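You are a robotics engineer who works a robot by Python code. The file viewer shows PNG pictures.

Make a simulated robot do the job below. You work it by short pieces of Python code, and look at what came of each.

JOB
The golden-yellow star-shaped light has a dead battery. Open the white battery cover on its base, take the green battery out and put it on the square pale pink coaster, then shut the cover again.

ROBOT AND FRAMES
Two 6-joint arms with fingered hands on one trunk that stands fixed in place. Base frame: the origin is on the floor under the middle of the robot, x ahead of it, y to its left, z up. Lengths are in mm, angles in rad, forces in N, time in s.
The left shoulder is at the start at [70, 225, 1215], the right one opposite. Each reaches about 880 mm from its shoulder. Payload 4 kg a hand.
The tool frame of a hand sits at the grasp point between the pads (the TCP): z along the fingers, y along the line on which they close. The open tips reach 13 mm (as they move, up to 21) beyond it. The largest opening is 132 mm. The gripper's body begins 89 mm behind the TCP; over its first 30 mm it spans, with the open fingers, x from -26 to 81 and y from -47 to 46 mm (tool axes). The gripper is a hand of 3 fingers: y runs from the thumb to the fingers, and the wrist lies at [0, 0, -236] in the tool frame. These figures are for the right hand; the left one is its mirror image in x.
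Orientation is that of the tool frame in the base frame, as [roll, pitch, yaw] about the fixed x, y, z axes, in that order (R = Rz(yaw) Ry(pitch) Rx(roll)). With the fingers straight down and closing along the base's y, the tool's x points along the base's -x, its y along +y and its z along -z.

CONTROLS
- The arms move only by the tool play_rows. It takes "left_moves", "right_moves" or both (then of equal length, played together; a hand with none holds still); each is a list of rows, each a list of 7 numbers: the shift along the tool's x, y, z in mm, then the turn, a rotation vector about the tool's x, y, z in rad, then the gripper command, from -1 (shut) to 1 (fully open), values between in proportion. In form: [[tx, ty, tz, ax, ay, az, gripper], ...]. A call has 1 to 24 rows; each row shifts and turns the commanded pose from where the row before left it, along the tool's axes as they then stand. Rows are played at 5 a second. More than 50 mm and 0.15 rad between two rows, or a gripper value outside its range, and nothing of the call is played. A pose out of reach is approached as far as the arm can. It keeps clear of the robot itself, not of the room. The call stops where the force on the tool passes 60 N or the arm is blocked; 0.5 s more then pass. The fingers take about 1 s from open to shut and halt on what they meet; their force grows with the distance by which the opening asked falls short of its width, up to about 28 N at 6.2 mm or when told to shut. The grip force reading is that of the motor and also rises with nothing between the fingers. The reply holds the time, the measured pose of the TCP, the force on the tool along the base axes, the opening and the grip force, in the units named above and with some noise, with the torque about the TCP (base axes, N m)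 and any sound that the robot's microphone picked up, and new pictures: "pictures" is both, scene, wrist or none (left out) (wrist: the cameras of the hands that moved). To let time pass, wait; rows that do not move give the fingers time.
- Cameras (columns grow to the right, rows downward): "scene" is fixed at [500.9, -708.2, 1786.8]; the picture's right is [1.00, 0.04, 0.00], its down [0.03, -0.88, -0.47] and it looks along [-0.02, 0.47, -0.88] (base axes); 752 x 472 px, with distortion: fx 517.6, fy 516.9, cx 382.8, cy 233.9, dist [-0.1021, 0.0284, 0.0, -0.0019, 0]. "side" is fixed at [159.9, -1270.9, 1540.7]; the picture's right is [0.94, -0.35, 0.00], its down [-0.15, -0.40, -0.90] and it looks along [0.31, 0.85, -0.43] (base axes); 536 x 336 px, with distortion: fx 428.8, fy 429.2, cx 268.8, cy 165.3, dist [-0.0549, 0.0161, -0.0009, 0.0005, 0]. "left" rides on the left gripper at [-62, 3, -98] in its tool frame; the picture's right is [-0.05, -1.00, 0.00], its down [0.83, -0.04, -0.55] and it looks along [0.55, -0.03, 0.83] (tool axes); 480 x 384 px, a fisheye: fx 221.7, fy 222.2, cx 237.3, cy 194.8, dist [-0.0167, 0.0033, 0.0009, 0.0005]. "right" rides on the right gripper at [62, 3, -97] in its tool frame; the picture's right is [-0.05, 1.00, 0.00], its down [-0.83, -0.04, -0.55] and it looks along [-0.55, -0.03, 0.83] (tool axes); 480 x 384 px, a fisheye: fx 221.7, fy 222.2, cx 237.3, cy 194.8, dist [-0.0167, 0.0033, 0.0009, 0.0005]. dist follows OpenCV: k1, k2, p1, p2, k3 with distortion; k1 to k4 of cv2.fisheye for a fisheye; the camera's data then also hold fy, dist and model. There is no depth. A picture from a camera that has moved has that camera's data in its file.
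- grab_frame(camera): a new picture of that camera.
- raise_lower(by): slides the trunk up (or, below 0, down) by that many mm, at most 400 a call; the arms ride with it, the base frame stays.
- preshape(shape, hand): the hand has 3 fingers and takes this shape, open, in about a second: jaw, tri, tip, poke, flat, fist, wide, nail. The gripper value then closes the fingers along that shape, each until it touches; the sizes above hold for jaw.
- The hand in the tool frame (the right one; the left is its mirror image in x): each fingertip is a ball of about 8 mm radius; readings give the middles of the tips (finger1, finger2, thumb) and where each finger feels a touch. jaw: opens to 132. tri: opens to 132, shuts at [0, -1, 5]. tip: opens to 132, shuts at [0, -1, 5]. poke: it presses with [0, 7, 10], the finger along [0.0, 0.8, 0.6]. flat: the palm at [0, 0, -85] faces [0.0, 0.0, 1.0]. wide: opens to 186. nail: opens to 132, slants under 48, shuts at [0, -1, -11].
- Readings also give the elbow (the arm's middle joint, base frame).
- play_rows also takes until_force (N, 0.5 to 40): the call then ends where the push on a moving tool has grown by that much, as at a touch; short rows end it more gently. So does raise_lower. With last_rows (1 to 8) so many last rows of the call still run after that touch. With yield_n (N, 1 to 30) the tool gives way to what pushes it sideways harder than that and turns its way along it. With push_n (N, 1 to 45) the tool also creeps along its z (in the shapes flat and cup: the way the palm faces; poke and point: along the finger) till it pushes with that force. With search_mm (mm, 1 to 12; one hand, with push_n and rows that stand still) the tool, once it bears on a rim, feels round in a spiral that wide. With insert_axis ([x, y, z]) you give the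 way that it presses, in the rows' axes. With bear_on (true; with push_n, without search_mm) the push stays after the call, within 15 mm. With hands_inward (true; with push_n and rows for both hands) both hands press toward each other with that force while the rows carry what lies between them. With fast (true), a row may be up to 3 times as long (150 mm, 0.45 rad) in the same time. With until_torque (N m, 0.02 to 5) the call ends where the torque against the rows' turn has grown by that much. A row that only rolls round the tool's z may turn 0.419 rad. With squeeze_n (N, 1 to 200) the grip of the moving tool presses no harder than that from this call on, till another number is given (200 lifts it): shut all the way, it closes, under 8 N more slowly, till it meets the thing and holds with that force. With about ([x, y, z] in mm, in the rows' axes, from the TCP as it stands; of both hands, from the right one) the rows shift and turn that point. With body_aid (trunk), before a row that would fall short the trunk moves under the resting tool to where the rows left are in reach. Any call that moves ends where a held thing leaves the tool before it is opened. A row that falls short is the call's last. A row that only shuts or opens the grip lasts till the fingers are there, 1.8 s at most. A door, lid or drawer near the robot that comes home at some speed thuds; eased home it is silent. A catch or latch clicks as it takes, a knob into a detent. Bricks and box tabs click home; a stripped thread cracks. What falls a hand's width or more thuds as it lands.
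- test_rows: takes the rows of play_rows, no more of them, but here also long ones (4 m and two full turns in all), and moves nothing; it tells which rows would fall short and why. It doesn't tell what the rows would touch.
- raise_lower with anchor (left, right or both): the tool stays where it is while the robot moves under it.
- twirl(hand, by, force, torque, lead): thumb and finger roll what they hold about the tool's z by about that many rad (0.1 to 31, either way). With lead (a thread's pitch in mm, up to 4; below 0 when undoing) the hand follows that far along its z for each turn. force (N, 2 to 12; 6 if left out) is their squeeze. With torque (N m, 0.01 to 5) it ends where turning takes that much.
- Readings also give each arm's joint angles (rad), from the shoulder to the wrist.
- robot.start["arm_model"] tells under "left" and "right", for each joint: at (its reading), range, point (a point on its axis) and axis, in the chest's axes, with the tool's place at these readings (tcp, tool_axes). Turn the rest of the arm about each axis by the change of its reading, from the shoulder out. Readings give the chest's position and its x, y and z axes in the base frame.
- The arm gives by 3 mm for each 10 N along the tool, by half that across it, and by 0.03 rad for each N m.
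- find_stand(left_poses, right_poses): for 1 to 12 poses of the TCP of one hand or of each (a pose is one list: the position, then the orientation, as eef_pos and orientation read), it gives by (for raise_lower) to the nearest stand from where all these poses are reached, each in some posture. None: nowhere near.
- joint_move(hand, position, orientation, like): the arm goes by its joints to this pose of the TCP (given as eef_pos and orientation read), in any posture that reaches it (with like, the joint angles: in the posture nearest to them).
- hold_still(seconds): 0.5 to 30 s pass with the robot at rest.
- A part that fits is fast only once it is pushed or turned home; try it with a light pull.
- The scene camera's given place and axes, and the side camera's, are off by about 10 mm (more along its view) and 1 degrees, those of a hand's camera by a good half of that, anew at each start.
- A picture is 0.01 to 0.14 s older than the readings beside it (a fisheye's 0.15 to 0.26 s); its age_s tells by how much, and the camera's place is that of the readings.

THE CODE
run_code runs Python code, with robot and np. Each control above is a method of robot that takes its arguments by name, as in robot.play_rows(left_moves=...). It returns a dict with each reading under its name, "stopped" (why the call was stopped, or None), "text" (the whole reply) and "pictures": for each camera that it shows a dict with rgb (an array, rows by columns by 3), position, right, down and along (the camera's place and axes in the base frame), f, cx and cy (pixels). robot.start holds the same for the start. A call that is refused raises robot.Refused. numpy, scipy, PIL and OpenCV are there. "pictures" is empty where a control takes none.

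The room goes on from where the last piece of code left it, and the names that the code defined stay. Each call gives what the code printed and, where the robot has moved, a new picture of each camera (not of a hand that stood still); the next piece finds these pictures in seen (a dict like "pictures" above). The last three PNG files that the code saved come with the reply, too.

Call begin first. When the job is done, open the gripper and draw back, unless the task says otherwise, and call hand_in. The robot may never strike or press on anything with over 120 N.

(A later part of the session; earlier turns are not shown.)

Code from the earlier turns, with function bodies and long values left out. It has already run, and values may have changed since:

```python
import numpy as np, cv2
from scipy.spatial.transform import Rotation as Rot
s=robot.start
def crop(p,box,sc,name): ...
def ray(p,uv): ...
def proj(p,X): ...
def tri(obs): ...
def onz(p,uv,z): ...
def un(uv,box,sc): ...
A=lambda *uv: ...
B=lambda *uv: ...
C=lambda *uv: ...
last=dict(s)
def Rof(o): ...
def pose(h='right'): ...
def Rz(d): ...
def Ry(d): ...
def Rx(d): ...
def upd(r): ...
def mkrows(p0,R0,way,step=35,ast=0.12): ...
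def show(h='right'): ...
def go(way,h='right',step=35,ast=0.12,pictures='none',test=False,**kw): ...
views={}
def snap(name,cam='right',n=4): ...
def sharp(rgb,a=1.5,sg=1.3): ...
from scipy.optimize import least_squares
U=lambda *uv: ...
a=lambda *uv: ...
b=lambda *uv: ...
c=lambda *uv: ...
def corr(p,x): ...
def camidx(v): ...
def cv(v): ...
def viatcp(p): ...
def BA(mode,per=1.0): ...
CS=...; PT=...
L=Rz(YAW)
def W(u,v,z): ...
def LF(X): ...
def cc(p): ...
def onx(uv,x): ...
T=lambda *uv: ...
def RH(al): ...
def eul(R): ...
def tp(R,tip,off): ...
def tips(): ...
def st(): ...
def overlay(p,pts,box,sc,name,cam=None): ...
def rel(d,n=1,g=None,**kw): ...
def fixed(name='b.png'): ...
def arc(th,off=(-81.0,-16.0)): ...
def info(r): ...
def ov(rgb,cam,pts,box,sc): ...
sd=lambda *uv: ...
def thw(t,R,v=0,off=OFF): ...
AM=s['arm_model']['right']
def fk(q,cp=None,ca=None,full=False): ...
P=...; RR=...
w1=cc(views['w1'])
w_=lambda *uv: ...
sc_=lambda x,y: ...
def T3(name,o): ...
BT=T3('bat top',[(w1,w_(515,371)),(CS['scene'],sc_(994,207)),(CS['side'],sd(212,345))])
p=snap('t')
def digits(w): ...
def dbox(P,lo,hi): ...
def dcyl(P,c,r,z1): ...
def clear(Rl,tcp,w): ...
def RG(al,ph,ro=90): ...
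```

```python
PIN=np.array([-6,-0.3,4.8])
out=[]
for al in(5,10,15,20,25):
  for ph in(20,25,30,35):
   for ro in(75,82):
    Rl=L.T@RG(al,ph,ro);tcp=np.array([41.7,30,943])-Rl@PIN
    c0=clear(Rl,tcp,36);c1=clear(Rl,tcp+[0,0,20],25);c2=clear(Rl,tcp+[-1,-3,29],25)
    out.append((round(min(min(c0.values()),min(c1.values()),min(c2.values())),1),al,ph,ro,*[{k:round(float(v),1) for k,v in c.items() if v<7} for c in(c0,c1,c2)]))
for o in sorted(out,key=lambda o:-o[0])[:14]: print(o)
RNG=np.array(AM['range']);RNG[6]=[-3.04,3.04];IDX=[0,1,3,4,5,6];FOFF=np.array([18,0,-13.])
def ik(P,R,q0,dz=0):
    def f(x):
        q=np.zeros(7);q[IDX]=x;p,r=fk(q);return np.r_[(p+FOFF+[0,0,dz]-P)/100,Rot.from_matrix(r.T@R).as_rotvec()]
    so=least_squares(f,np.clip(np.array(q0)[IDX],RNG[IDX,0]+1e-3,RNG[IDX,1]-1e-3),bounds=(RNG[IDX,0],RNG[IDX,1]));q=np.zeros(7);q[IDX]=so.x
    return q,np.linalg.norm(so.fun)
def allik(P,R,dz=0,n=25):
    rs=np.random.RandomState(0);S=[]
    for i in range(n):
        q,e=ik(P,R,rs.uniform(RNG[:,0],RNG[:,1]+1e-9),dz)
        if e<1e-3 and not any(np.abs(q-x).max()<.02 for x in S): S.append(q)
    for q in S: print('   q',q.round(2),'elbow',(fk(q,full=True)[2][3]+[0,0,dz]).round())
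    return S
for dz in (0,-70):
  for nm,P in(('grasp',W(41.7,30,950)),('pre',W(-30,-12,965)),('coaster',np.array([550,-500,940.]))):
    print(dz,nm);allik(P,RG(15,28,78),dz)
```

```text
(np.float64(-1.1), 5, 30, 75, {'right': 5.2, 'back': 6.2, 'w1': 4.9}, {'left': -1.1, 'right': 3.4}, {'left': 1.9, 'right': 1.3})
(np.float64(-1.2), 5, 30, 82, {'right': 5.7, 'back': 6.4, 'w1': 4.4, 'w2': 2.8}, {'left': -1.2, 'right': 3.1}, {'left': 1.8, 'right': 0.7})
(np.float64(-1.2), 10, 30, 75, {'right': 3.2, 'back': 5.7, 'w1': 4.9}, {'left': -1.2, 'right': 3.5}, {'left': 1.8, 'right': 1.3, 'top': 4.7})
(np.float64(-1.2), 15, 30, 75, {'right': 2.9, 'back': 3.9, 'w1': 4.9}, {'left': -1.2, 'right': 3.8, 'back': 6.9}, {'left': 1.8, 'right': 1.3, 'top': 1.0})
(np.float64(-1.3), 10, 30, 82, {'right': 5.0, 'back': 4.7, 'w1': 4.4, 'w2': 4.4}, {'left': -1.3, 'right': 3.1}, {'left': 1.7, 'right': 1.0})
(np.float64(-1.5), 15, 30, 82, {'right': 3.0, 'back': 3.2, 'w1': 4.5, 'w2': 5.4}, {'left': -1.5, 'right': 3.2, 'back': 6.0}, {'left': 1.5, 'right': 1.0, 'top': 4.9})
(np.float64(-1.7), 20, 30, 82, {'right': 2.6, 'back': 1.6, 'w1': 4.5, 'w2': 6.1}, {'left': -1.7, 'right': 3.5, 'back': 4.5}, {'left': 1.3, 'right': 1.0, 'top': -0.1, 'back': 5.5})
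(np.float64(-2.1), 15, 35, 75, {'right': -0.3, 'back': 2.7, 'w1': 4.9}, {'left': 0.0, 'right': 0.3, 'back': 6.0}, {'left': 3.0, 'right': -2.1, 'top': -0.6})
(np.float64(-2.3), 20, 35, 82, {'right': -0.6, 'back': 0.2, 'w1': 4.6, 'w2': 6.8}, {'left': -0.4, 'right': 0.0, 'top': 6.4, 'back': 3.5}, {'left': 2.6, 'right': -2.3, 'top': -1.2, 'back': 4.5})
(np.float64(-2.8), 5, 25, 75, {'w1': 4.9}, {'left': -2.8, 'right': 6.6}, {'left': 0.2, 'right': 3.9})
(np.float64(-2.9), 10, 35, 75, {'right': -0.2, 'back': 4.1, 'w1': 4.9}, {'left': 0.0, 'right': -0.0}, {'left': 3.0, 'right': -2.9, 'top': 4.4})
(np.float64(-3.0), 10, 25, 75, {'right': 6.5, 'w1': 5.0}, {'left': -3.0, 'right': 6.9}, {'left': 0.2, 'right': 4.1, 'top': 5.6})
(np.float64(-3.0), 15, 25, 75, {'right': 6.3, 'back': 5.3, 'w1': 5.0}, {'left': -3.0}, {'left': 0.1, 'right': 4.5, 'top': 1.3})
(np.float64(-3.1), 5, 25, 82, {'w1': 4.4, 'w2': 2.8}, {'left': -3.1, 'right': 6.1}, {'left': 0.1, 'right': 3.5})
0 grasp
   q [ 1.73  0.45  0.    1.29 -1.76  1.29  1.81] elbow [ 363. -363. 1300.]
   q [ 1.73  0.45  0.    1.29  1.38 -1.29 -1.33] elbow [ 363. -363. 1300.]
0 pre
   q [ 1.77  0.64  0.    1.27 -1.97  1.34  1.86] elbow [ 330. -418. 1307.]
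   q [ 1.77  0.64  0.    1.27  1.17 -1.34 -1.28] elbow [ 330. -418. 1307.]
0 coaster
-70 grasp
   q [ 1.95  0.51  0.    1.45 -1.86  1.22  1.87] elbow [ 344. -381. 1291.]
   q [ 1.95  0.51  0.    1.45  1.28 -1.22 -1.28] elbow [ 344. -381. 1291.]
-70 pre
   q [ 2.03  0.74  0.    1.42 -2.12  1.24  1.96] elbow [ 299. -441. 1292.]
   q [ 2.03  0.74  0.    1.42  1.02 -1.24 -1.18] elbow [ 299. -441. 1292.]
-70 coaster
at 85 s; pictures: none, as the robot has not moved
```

```python
RGR=RG(12,28,77)
Ppre=W(-95,-45,1040)
S=allik(Ppre,RGR)
q0=np.array(last['right_joint angles'])
for q1_ in S:
    print('path to',q1_.round(2))
    for f in np.linspace(0,1,9):
        P,RR,pts=fk(q0+(q1_-q0)*f,full=True);print('   ',LF(P+FOFF),(L.T@RR[:,2]).round(2),'wrist',(pts[5]+FOFF).round(),'elbow',pts[3].round())
CO=np.mean([PT[k] for k in('c1','c2','c3','c4')],0);print(CO)
for q in S:
    print('carry')
    for P,ph in((W(-30,-10,950),28),(W(41,30,950),28),(W(41,30,980),28),(W(-60,-24,985),28),(np.array([560,-400,1000]),10),(CO+[0,0,110],-10),(CO+[0,0,45],-10)):
        q,e=ik(P,RG(12,ph,77),q);print('  ',q.round(2),round(e,3),fk(q,full=True)[2][3].round())
```

```text
q [ 2.01  0.9   0.    1.31 -2.26  1.38  1.99] elbow [ 266. -476. 1343.]
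   q [ 2.01  0.9   0.    1.31  0.88 -1.38 -1.15] elbow [ 266. -476. 1343.]
path to [ 2.01  0.9   0.    1.31 -2.26  1.38  1.99]
    [ -71.4   13.  1056.9] [ 0.8   0.01 -0.6 ] wrist [ 399. -410. 1200.] elbow [ 100. -547. 1272.]
    [ -79.3  -53.7 1047.6] [ 0.82 -0.16 -0.55] wrist [ 407. -439. 1178.] elbow [ 107. -546. 1296.]
    [ -88.7 -106.  1047.4] [ 0.84 -0.28 -0.47] wrist [ 412. -467. 1159.] elbow [ 120. -543. 1316.]
    [ -94.2 -140.  1053.2] [ 0.86 -0.32 -0.39] wrist [ 418. -493. 1144.] elbow [ 138. -537. 1334.]
    [ -93.8 -153.9 1060.2] [ 0.91 -0.29 -0.3 ] wrist [ 424. -516. 1132.] elbow [ 160. -529. 1347.]
    [ -88.9 -148.  1063.6] [ 0.95 -0.18 -0.24] wrist [ 433. -535. 1121.] elbow [ 185. -519. 1355.]
    [ -84.1 -124.8 1060.9] [ 0.98 -0.   -0.21] wrist [ 444. -550. 1112.] elbow [ 212. -507. 1357.]
    [ -84.8  -88.4 1052. ] [ 0.95  0.22 -0.21] wrist [ 458. -559. 1101.] elbow [ 239. -492. 1353.]
    [ -95.  -45. 1040.] [ 0.86  0.46 -0.21] wrist [ 475. -562. 1089.] elbow [ 266. -476. 1343.]
path to [ 2.01  0.9   0.    1.31  0.88 -1.38 -1.15]
    [ -71.4   13.  1056.9] [ 0.8   0.01 -0.6 ] wrist [ 399. -410. 1200.] elbow [ 100. -547. 1272.]
    [-114.6   14.8 1004.9] [ 0.67  0.13 -0.73] wrist [ 407. -439. 1178.] elbow [ 107. -546. 1296.]
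    [-151.7   23.9  976.2] [ 0.57  0.27 -0.78] wrist [ 412. -467. 1160.] elbow [ 120. -543. 1316.]
    [-175.6   32.9  967.3] [ 0.52  0.41 -0.75] wrist [ 418. -493. 1144.] elbow [ 138. -537. 1334.]
    [-183.2   35.6  972.4] [ 0.53  0.51 -0.67] wrist [ 424. -516. 1132.] elbow [ 160. -529. 1347.]
    [-175.3   28.7  985.7] [ 0.59  0.57 -0.57] wrist [ 433. -535. 1121.] elbow [ 185. -519. 1355.]
    [-155.1   11.5 1002.8] [ 0.68  0.58 -0.46] wrist [ 444. -550. 1112.] elbow [ 212. -507. 1357.]
    [-126.9  -14.3 1021.2] [ 0.77  0.53 -0.34] wrist [ 458. -559. 1101.] elbow [ 239. -493. 1353.]
    [ -95.  -45. 1040.] [ 0.86  0.46 -0.21] wrist [ 475. -562. 1089.] elbow [ 266. -476. 1343.]
[ 550.14369365 -500.67588554  884.60112567]
carry
   [ 1.68  0.61  0.    1.2  -1.89  1.43  1.81] 0.0 [ 337. -410. 1282.]
   [ 1.69  0.44  0.    1.25 -1.73  1.36  1.78] 0.0 [ 364. -363. 1289.]
   [ 1.79  0.47  0.    1.34 -1.77  1.32  1.79] 0.0 [ 358. -371. 1317.]
   [ 1.81  0.73  0.    1.26 -2.04  1.41  1.86] 0.0 [ 311. -440. 1311.]
   [ 2.02  1.07  0.    1.41 -2.13  1.17  1.87] 0.0 [ 225. -507. 1324.]
   [ 2.25  1.42  0.    1.43 -2.26  0.88  1.94] 0.0 [ 127. -543. 1291.]
   [ 1.7   1.06  0.    1.26 -1.69  1.28  1.74] 0.0 [ 233. -505. 1274.]
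carry
   [ 1.68  0.61  0.    1.2   1.25 -1.43 -1.33] 0.0 [ 337. -410. 1282.]
   [ 1.69  0.44  0.    1.25  1.41 -1.36 -1.36] 0.0 [ 364. -363. 1289.]
   [ 1.79  0.47  0.    1.34  1.37 -1.32 -1.35] 0.0 [ 358. -371. 1317.]
   [ 1.81  0.73  0.    1.26  1.1  -1.41 -1.28] 0.0 [ 311. -440. 1311.]
   [ 2.02  1.07  0.    1.41  1.01 -1.17 -1.27] 0.0 [ 225. -507. 1324.]
   [ 2.25  1.42  0.    1.43  0.88 -0.88 -1.2 ] 0.0 [ 127. -543. 1291.]
   [ 1.7   1.06  0.    1.26  1.45 -1.28 -1.4 ] 0.0 [ 233. -505. 1274.]
at 85 s; pictures: none, as the robot has not moved
```

```python
r=upd(robot.joint_move(hand='right',position=Ppre.tolist(),orientation=eul(RGR),like=S[0].tolist()));st()
G=-0.42
r=rel((0,0,0),2)
p=snap('w2');st()
overlay(p,[BT],(60,0,420,330),3,'a.png')
```

```text
right pos [562.2, -349.1, 1040.7] ori [2.334, -1.263, 2.015] F [0.1, -0.1, 0.2] M [-0.03, -0.01, 0.01] w 26.3 ff 0.0 stopped None
  tips(L) [array([ -79.6,  -57.8, 1055.9]), array([ -81. ,  -64.1, 1033.1]), array([-103.4,  -25.3, 1035.7])] F(L) [ 0.  -0.1  0.2] q [2.0, 0.894, 0.0, 1.312, -2.248, 1.382, 1.963]
th [-106.1  -20.9 1033.9] F [ 0.2  0.9 -0.7] w 37.9 ff 0.0 None ['right_mean force: [0.09, -0.12, -0.1]']
right pos [562.4, -348.7, 1040.6] ori [2.325, -1.266, 2.024] F [-0.6, -1.0, -0.2] M [0.0, 0.0, -0.01] w 37.9 ff 0.0 stopped None
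  tips(L) [array([ -75. ,  -63. , 1057.2]), array([ -77.8,  -69.2, 1034.2]), array([-106.1,  -20.9, 1033.8])] F(L) [-1.1 -0.4 -0.2] q [1.993, 0.89, 0.0, 1.304, -2.244, 1.393, 1.962]
at 89 s; pictures: scene, right, side, a.png
```

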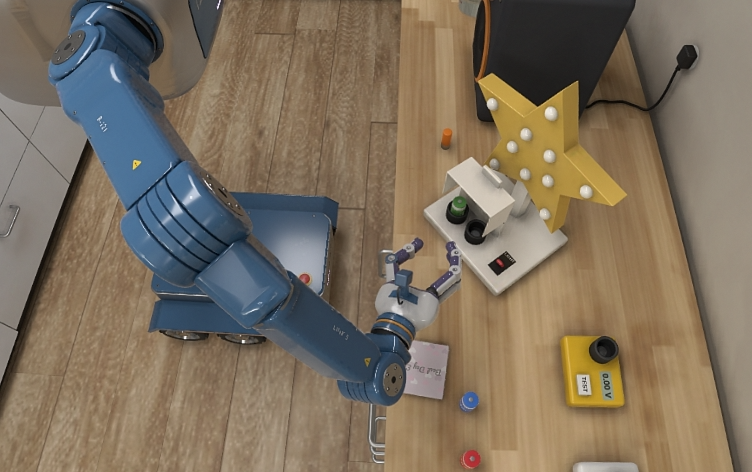

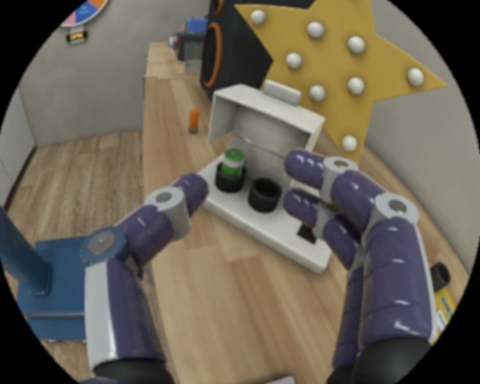

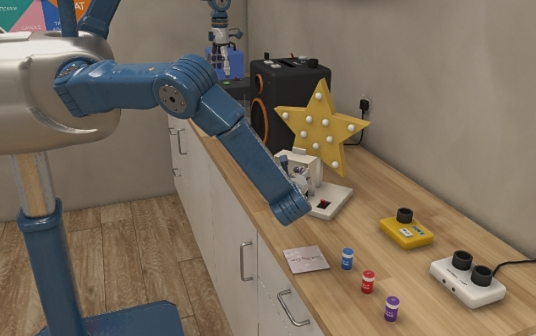

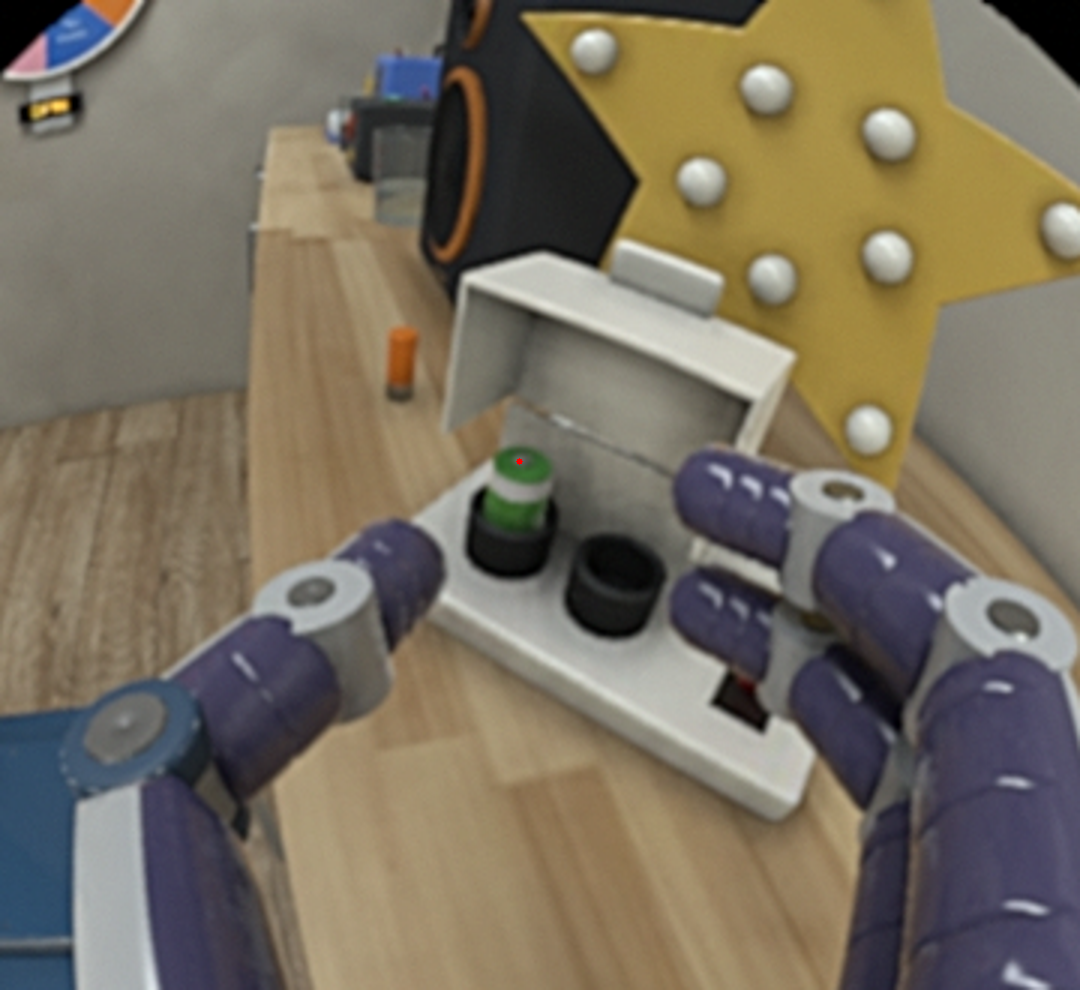

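```python
aL=np.array([np.cos(np.radians(28)),np.sin(np.radians(28)),0]);lL=np.array([-aL[1],aL[0],0])
BL=np.array([41.7,30,942.5])
def pinw(x,R=None): 
    R=RGR if R is None else R
    return (tp(R,W(*x),PIN),R,G)
def safe(way,step=20,ast=0.08,**kw):
    p0,R0=pose();rows=mkrows(p0,R0,way,45,0.13)
    tx=robot.test_rows(right_moves=rows[:24])['text']
    if 'every row is in reach' not in tx: print('NOT MOVED',tx);return None
    r=go(way,step=step,ast=ast,**kw);return r
r=safe([pinw(BL-75*aL+[0,0,30]),pinw(BL-55*aL)],step=12);st()
p=snap('w3');st()
overlay(p,[BT],(100,20,380,280),4,'a.png')
q1,_=fixed()
```

```text
right pos [596.1, -255.5, 948.8] ori [2.335, -1.264, 2.018] F [-0.2, 0.1, 0.4] M [-0.01, 0.0, 0.01] w 37.9 ff 0.2 stopped None
right pos [596.1, -255.5, 948.8] ori [2.335, -1.264, 2.018] F [-0.2, 0.1, 0.4] M [-0.01, 0.0, 0.01] w 37.9 ff 0.2 stopped None
  tips(L) [array([ 10.7, -12.8, 965.3]), array([  7.7, -19. , 942.4]), array([-20.7,  29.2, 942. ])] F(L) [-0.1  0.2  0.4] q [1.67, 0.56, 0.0, 1.22, -1.831, 1.41, 1.77]
right pos [596.0, -255.7, 948.9] ori [2.336, -1.259, 2.012] F [-0.4, -0.4, 0.8] M [0.01, -0.03, 0.02] w 37.9 ff 0.0 stopped None
  tips(L) [array([ 10.4, -12.9, 965.5]), array([  7.4, -19.2, 942.5]), array([-20.8,  29.1, 942. ])] F(L) [-0.6 -0.1  0.8] q [1.67, 0.56, 0.0, 1.222, -1.831, 1.408, 1.77]
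at 93 s; pictures: scene, right, side, a.png, b.png
```

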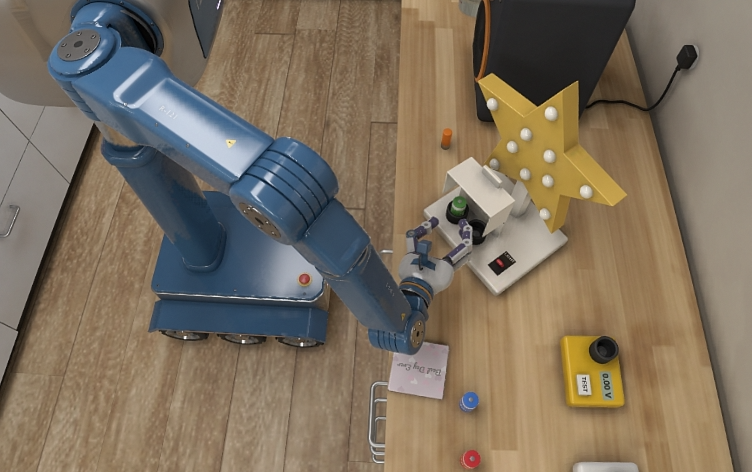

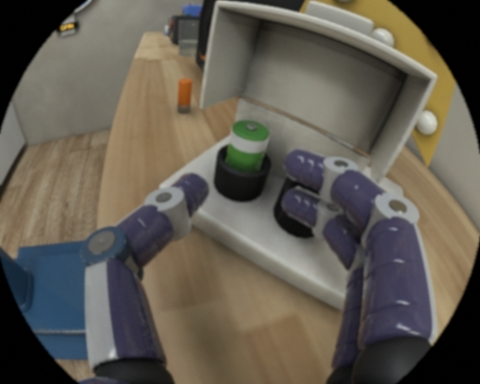

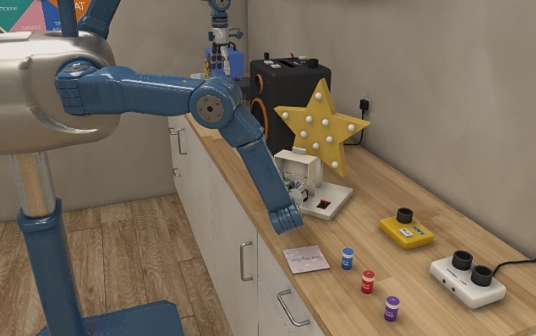

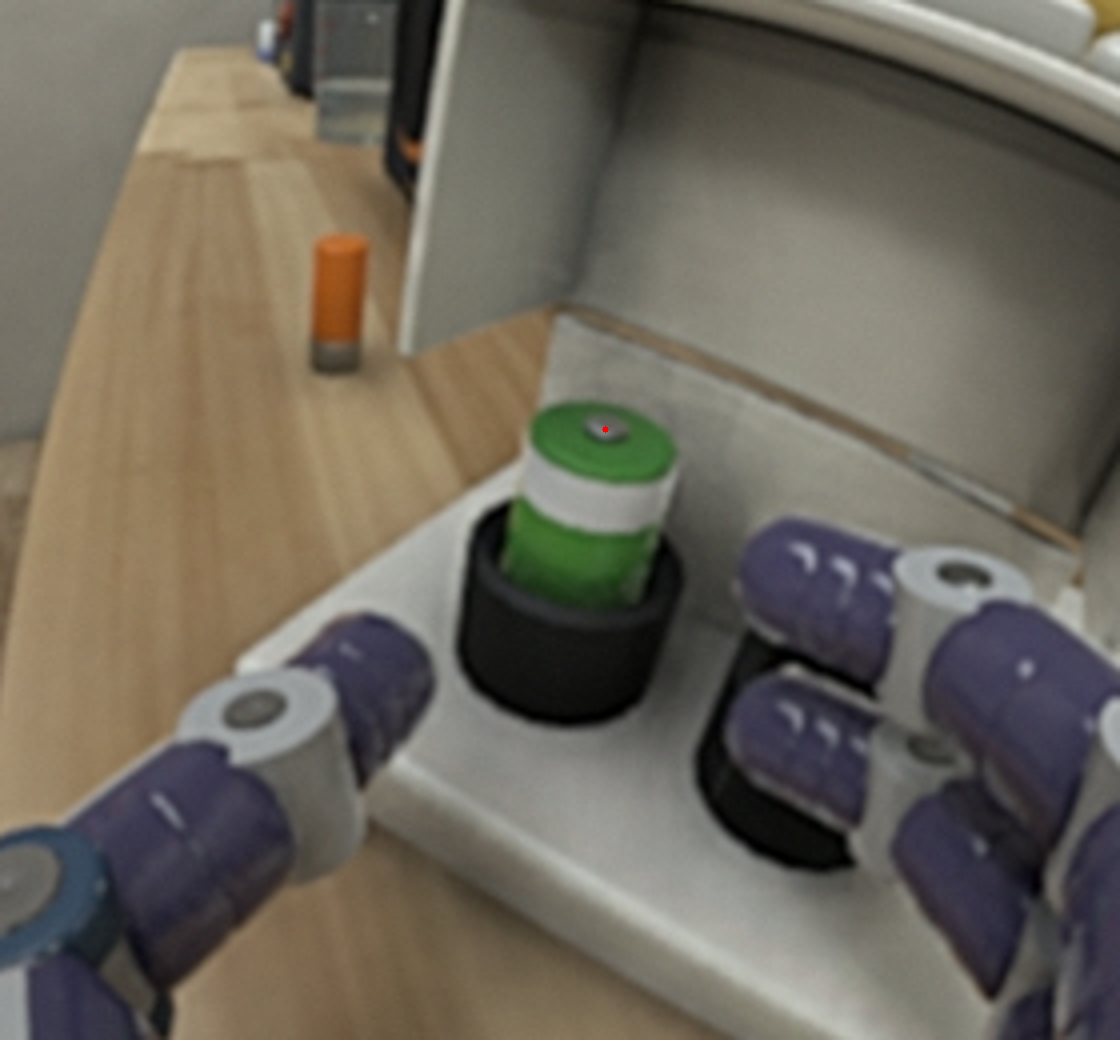

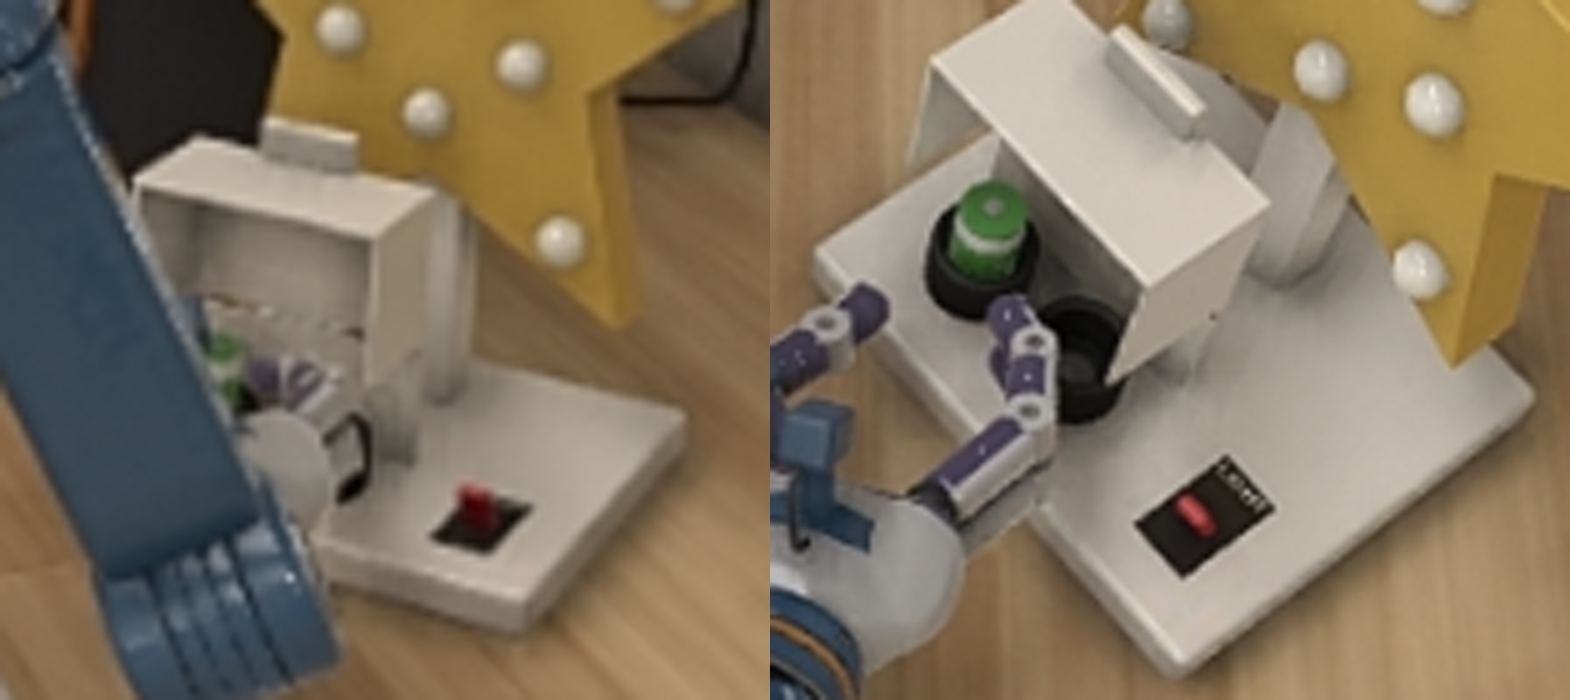

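```python
r=safe([pinw(BL-22*aL)],step=5,until_force=2.5);info(r)
p=snap('w4');st()
overlay(p,[BT],(120,40,360,260),4,'c.png')
if not r['stopped']:
    r=safe([pinw(BL)],step=4,until_force=2.5);info(r)
    p=snap('w5');st()
    overlay(p,[BT],(120,40,360,260),4,'a.png')
q1,_=fixed()
```

```text
right pos [606.6, -225.8, 948.9] ori [2.332, -1.264, 2.021] F [0.6, 0.6, -0.6] M [0.0, 0.03, -0.03] w 37.9 ff 0.1 stopped None
   th [  6.3  45.3 942.1] F [ 0.8  0.1 -0.6] None []
right pos [606.6, -226.1, 949.1] ori [2.331, -1.264, 2.021] F [-0.4, 0.3, 0.3] M [0.01, -0.01, -0.01] w 37.9 ff 0.0 stopped None
  tips(L) [array([ 37.5,   3.1, 965.6]), array([ 34.6,  -3.1, 942.7]), array([  6.2,  45.1, 942.3])] F(L) [-0.1  0.5  0.3] q [1.676, 0.494, 0.0, 1.237, -1.77, 1.386, 1.765]
right pos [619.4, -206.9, 946.8] ori [2.329, -1.265, 2.016] F [-0.5, 0.7, 0.5] M [0.03, 0.01, -0.02] w 37.9 ff 0.0 stopped None
   th [ 28.5  51.7 940. ] F [0.1 0.9 0.5] None []
right pos [619.2, -206.9, 946.9] ori [2.329, -1.265, 2.017] F [0.3, -0.5, -0.9] M [0.03, 0.0, 0.0] w 37.9 ff 0.0 stopped None
  tips(L) [array([ 59.4,   9.6, 963.4]), array([ 56.4,   3.5, 940.5]), array([ 28.3,  51.9, 940.1])] F(L) [-0.1 -0.6 -0.9] q [1.667, 0.442, 0.0, 1.23, -1.714, 1.372, 1.766]
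at 98 s; pictures: scene, right, side, c.png, a.png, b.png
```

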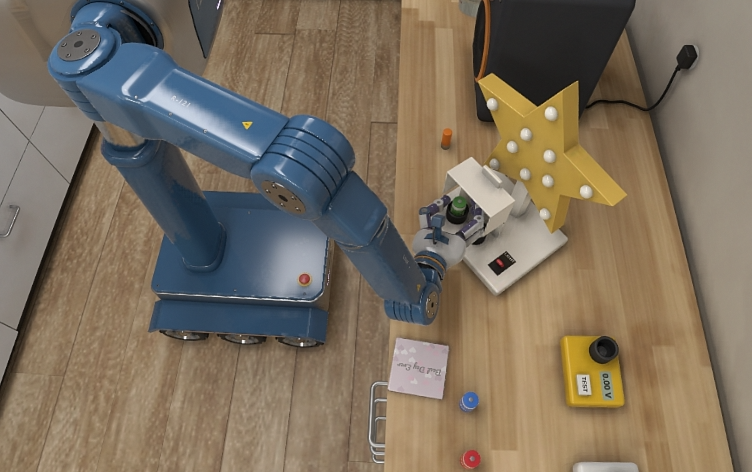

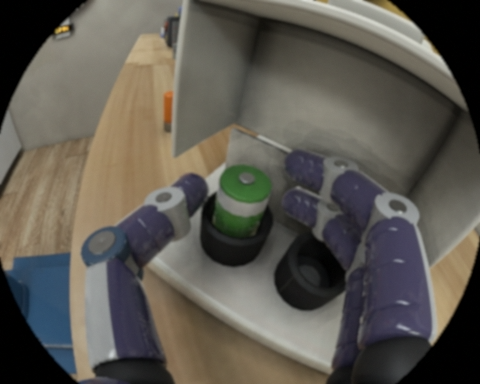

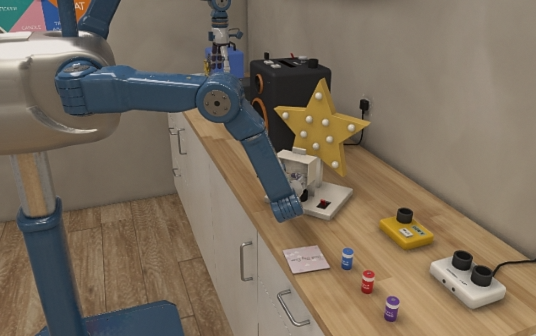

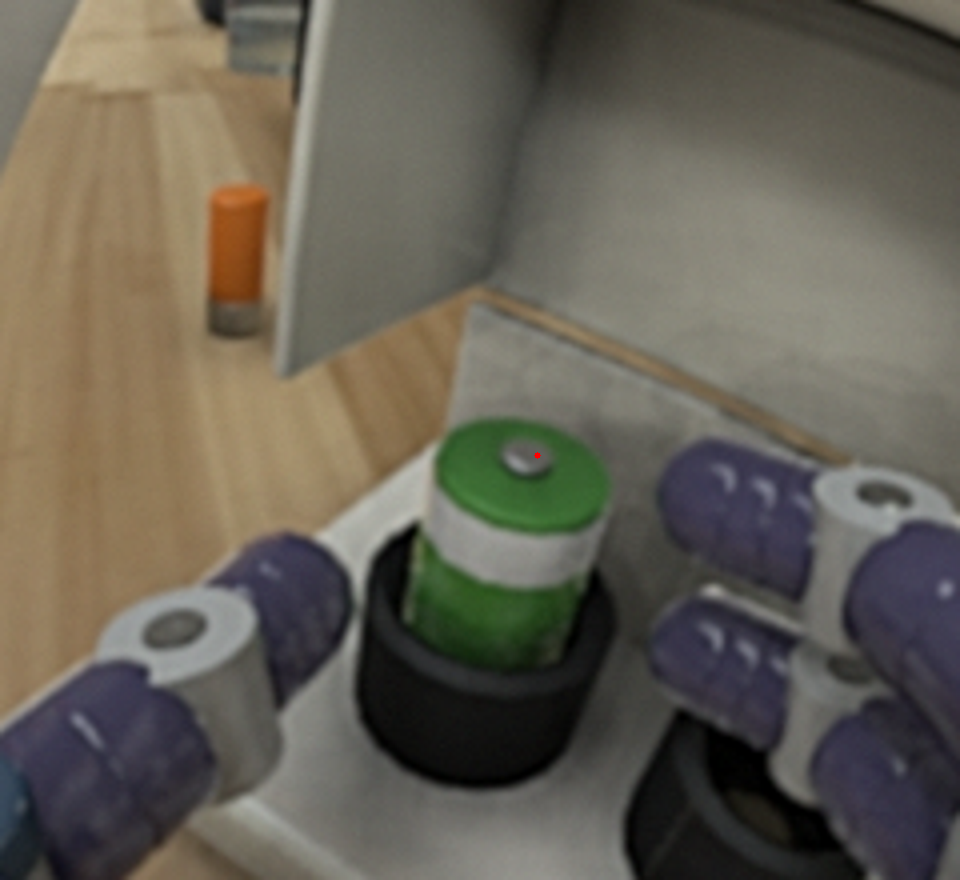

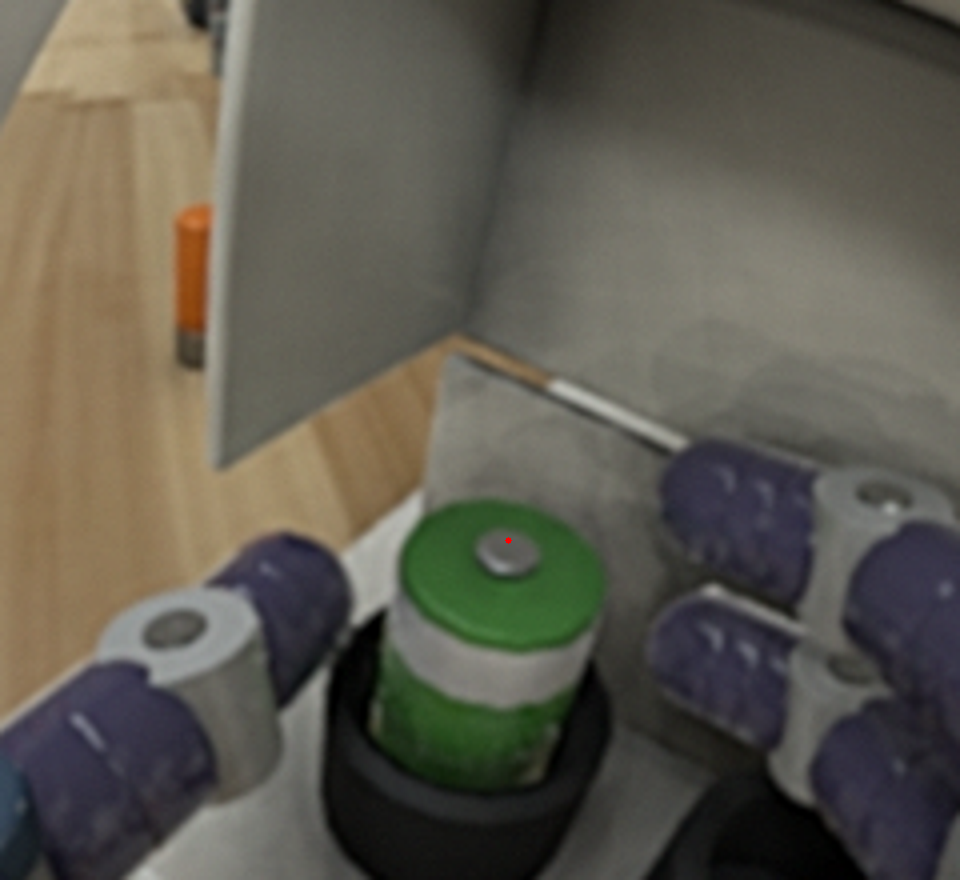

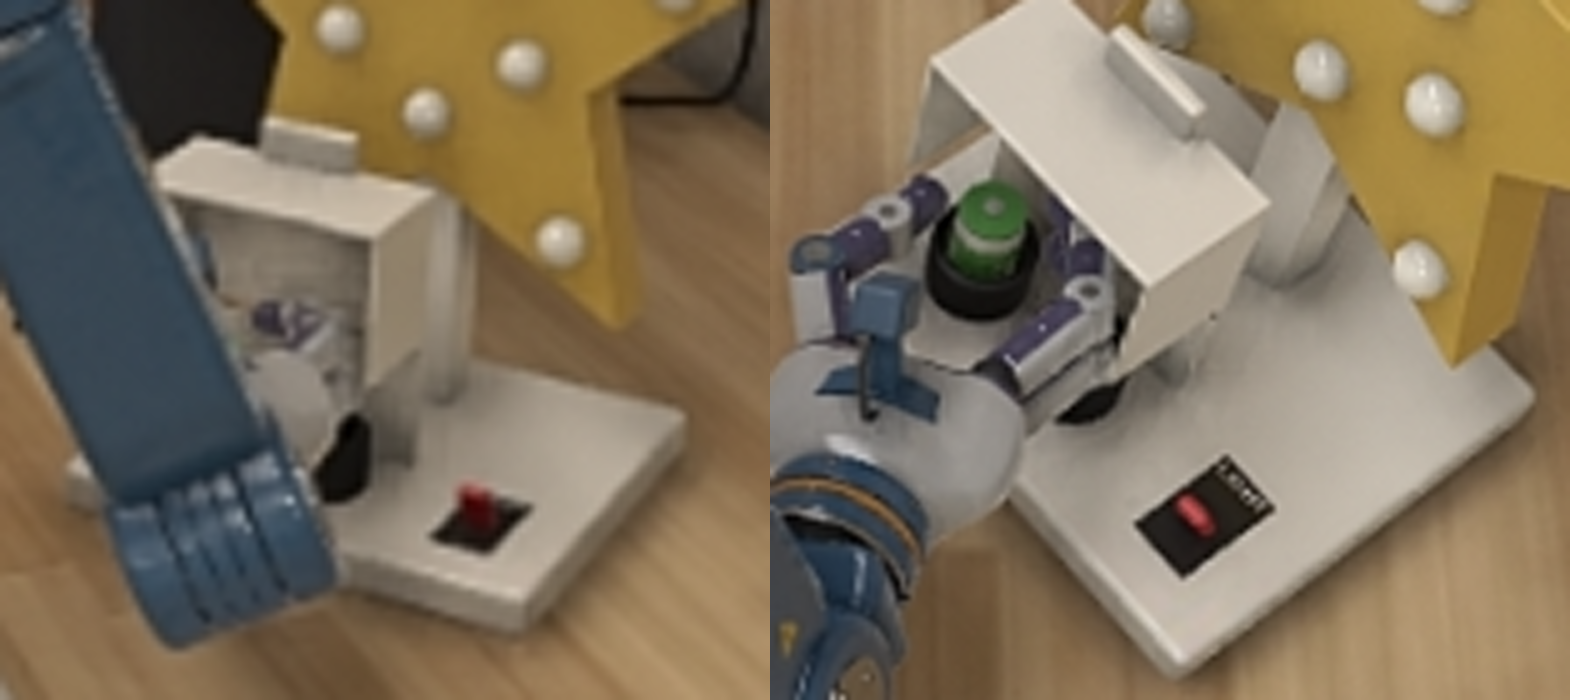

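```python
X5=lambda *uv:un(uv,(120,40),4)
o=[(cc(views['w5']),X5(508,552)),(cc(views['w4']),X5(527,457)),(cc(views['w3']),un((605,428),(100,20),4)),(w1,w_(515,371))]
Xn,e=tri(o);print(LF(Xn),e)
for z in(952,953,954):
    print(z,LF(onz(o[0][0],o[0][1],z+.5)),'dia',np.linalg.norm(onz(o[0][0],X5(399,560),z-1.5)-onz(o[0][0],X5(607,586),z-1.5)))
tt=tips();mid=(tt[1]+tt[2])/2;print('pinch mid',mid,'battery-mid along,left',(LF(onz(o[0][0],o[0][1],953.5))-mid)@aL,(LF(onz(o[0][0],o[0][1],953.5))-mid)@lL)
print('wall corner',LF(tri([(cc(views['w5']),X5(222,468)),(cc(views['w4']),X5(289,376)),(cc(views['w3']),un((410,356),(100,20),4)),(w1,w_(416,407))])[0]))
print('rim front',LF(onz(o[0][0],X5(470,815),930)))
```

```text
[ 40.4  30.1 954. ] [1.1, 0.9, 0.7, 0.4]
952 [ 41.3  29.6 952.5] dia 25.91312408799841
953 [ 40.2  29.2 953.5] dia 25.597070144842753
954 [ 39.1  28.9 954.5] dia 25.15253466352847
pinch mid [ 42.35  27.7  940.3 ] battery-mid along,left -1.1941299804678556 2.333785249278055
wall corner [ 22.9  59.  962.7]
rim front [ 20.6  18.7 930. ]
at 98 s; pictures: none, as the robot has not moved
```

```python
r=rel(2*lL-1*aL+[0,0,1.5],2);st()
tt=tips();mid=(tt[1]+tt[2])/2;print(mid)
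p=snap('w6');overlay(p,[Xn],(120,40,360,260),4,'a.png');tt=tips();mid=(tt[1]+tt[2])/2;print(mid)
```

```text
th [ 26.5  54.5 943. ] F [-0.4  0.3 -0.1] w 37.9 ff 0.2 None []
right pos [616.1, -206.0, 949.8] ori [2.329, -1.265, 2.017] F [-0.5, 0.0, -0.1] M [-0.01, -0.01, -0.01] w 37.9 ff 0.2 stopped None
  tips(L) [array([ 57.5,  12.3, 966.3]), array([ 54.6,   6.1, 943.4]), array([ 26.5,  54.5, 943. ])] F(L) [-0.4  0.3 -0.1] q [1.679, 0.449, 0.0, 1.251, -1.719, 1.367, 1.758]
[ 40.55  30.3  943.2 ]
[ 40.55  30.2  943.2 ]
at 99 s; pictures: scene, side, a.png
```

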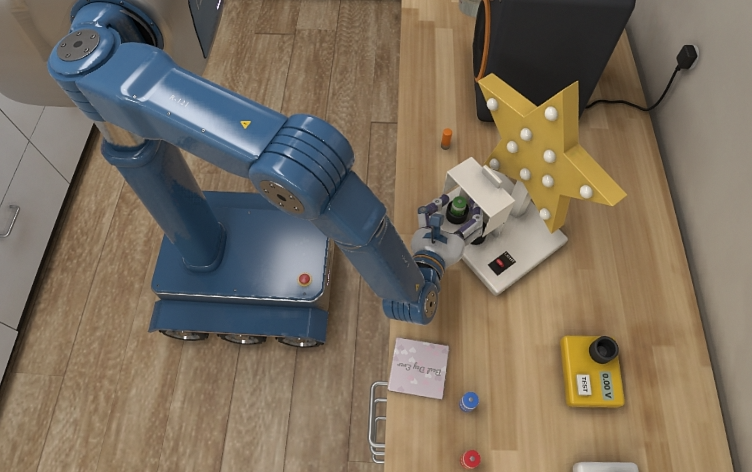

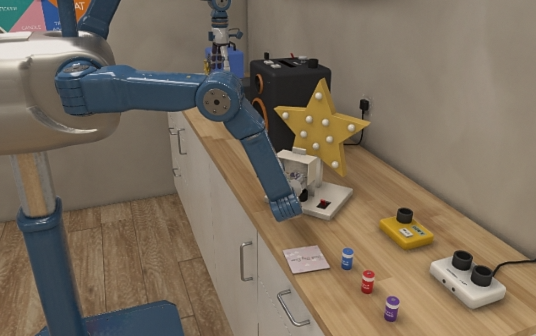

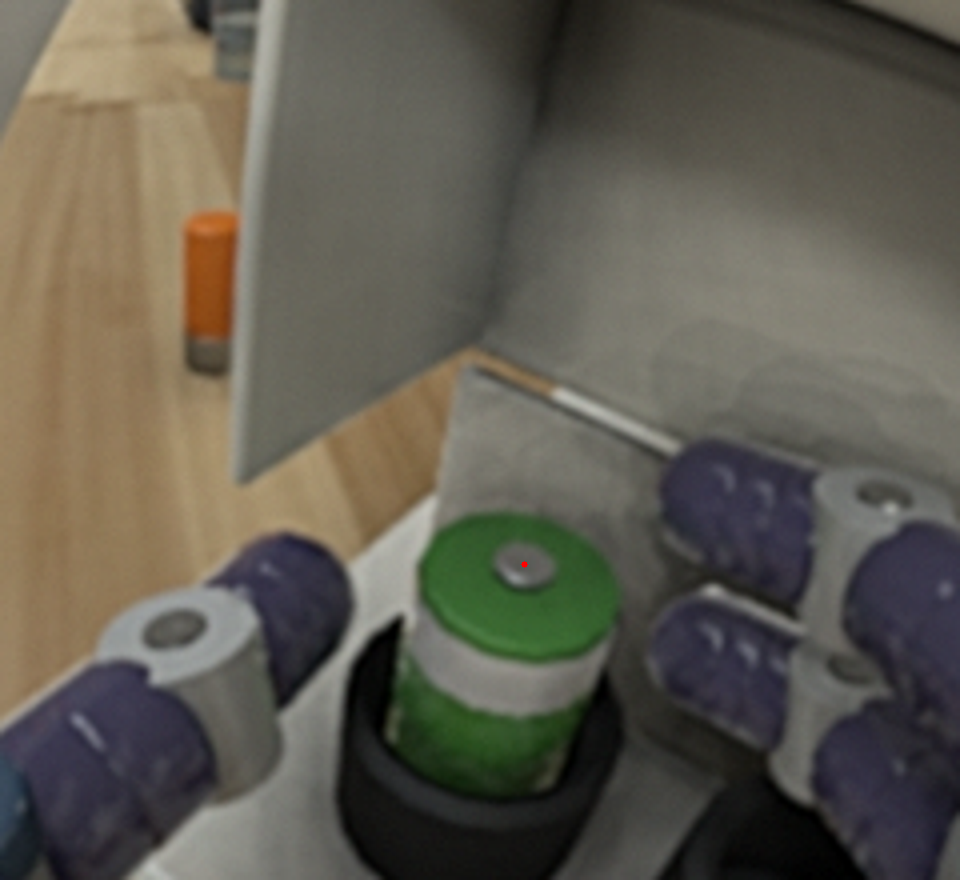

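```python
G=-0.56
r=rel((0,0,0),2);print(last['right_fingertips'])
G=-0.75
r=rel((0,0,0),3,squeeze_n=10);print(last['right_fingertips'])
p=snap('w7');st();overlay(p,[Xn],(120,40,360,260),4,'a.png');print(last['right_fingertips'])
```

```text
th [ 28.6  51.4 943.7] F [-0.7 -0.4 -0.5] w 27.9 ff 0.0 None ['right_mean force: [-0.28, -0.05, 0.1]']
[[12.5, 22.2, 6.0], [-12.1, 21.7, 4.2], [-0.1, -24.1, 3.6]]
th [ 31.7  44.2 945.6] F [-0.3  0.4 -0.2] w 18.7 ff 10.3 None ['right_mean force: [0.05, 0.0, 0.11]', 'right_touch: [-, [-9.7, 14.9, 5.6], [-1.7, -8.5, 2.9]]']
[[12.3, 9.8, 2.3], [-12.8, 20.2, 6.3], [-0.1, -16.1, 2.7]]
right pos [616.2, -206.1, 949.8] ori [2.329, -1.265, 2.017] F [-0.2, 0.1, 0.8] M [0.03, 0.02, -0.01] w 18.6 ff 10.4 stopped None
  tips(L) [array([ 45.1,  25.9, 963.2]), array([ 51.9,  11.7, 940.7]), array([ 31.7,  44.2, 945.6])] F(L) [-0.1  0.2  0.8] q [1.679, 0.449, 0.0, 1.25, -1.719, 1.367, 1.758]
[[12.3, 9.8, 2.3], [-12.8, 20.2, 6.3], [-0.1, -16.1, 2.7]]
at 102 s; pictures: scene, right, side, a.png
```

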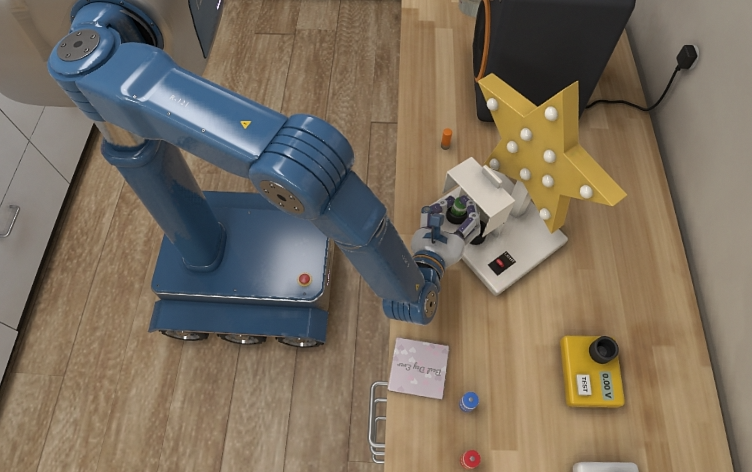

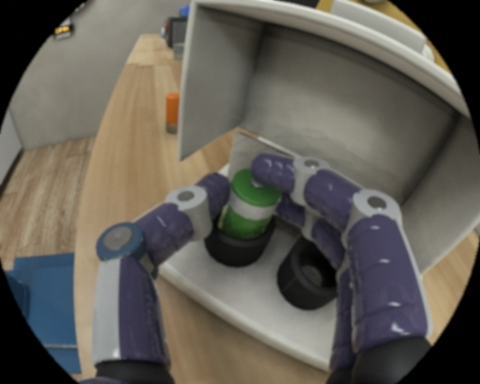

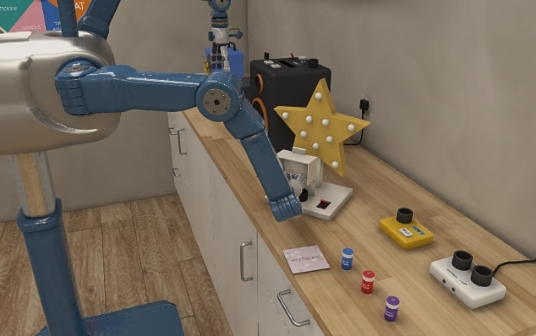

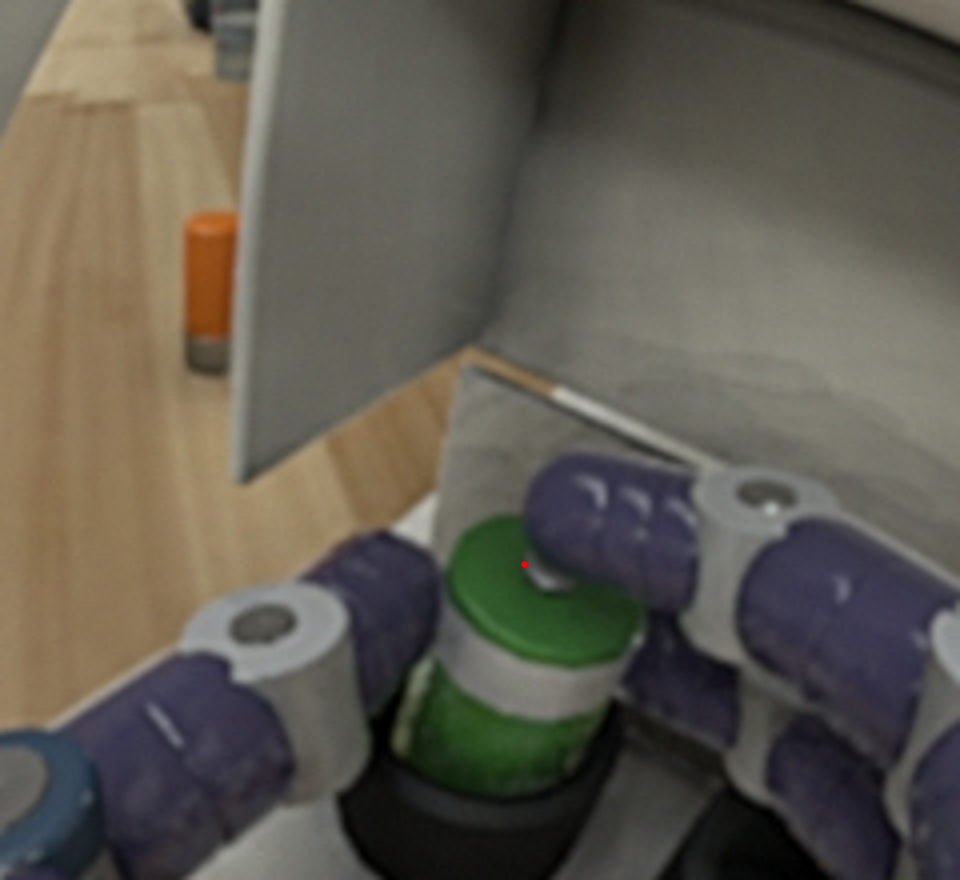

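```python
for i in range(3):
    r=rel((0,0,5),2,until_force=3)
    if r['stopped']: break
p=snap('w8');st();overlay(p,[],(120,40,360,300),4,'a.png');print(last['right_fingertips'],last['text'][-300:])
q1,_=fixed()
```

```text
th [ 31.8  44.2 952.1] F [ 0.4  0.5 -0.9] w 18.6 ff 9.7 None ['right_touch: [-, [-10.1, 15.3, 6.1], [-2.0, -8.6, 2.6]]']
th [ 30.8  44.8 956. ] F [-0.1 -0.  -0.4] w 18.1 ff 8.5 None ['right_touch: [-, [-9.9, 14.0, 5.3], [-1.8, -10.5, 2.4]]']
th [ 32.5  45.4 960.8] F [ 0.1  0.1 -1. ] w 18.0 ff 5.9 None ['right_touch: [-, [-10.1, 14.4, 4.9], [-2.1, -10.9, 3.7]]']
right pos [616.4, -206.3, 965.5] ori [2.329, -1.268, 2.017] F [-0.1, -0.2, -1.2] M [-0.01, 0.01, -0.01] w 18.8 ff 9.3 stopped None
  tips(L) [array([ 46.4,  24.7, 978.4]), array([ 50.7,  11.4, 957.2]), array([ 32.8,  45.6, 961.3])] F(L) [-0.2 -0.1 -1.2] q [1.73, 0.463, 0.0, 1.297, -1.74, 1.351, 1.761]
[[11.7, 11.1, 3.1], [-12.1, 19.8, 5.0], [0.4, -17.0, 4.4]] -10.3, 14.1, 4.6], [-2.4, -11.6, 3.2]]
right_joint angles: [1.73, 0.463, 0.0, 1.297, -1.74, 1.351, 1.761]
right_elbow: [359.6, -369.8, 1300.1]
trunk travel left (down, up): [-818.0, 22.0]
chest position: [24.6, 0.5, 1284.0]
chest axes: [[0.9998, 0.0, -0.0192], [0.0, 1.0, 0.0], [0.0192, 0.0, 0.9998]]
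at 105 s; pictures: scene, right, side, a.png, b.png
```

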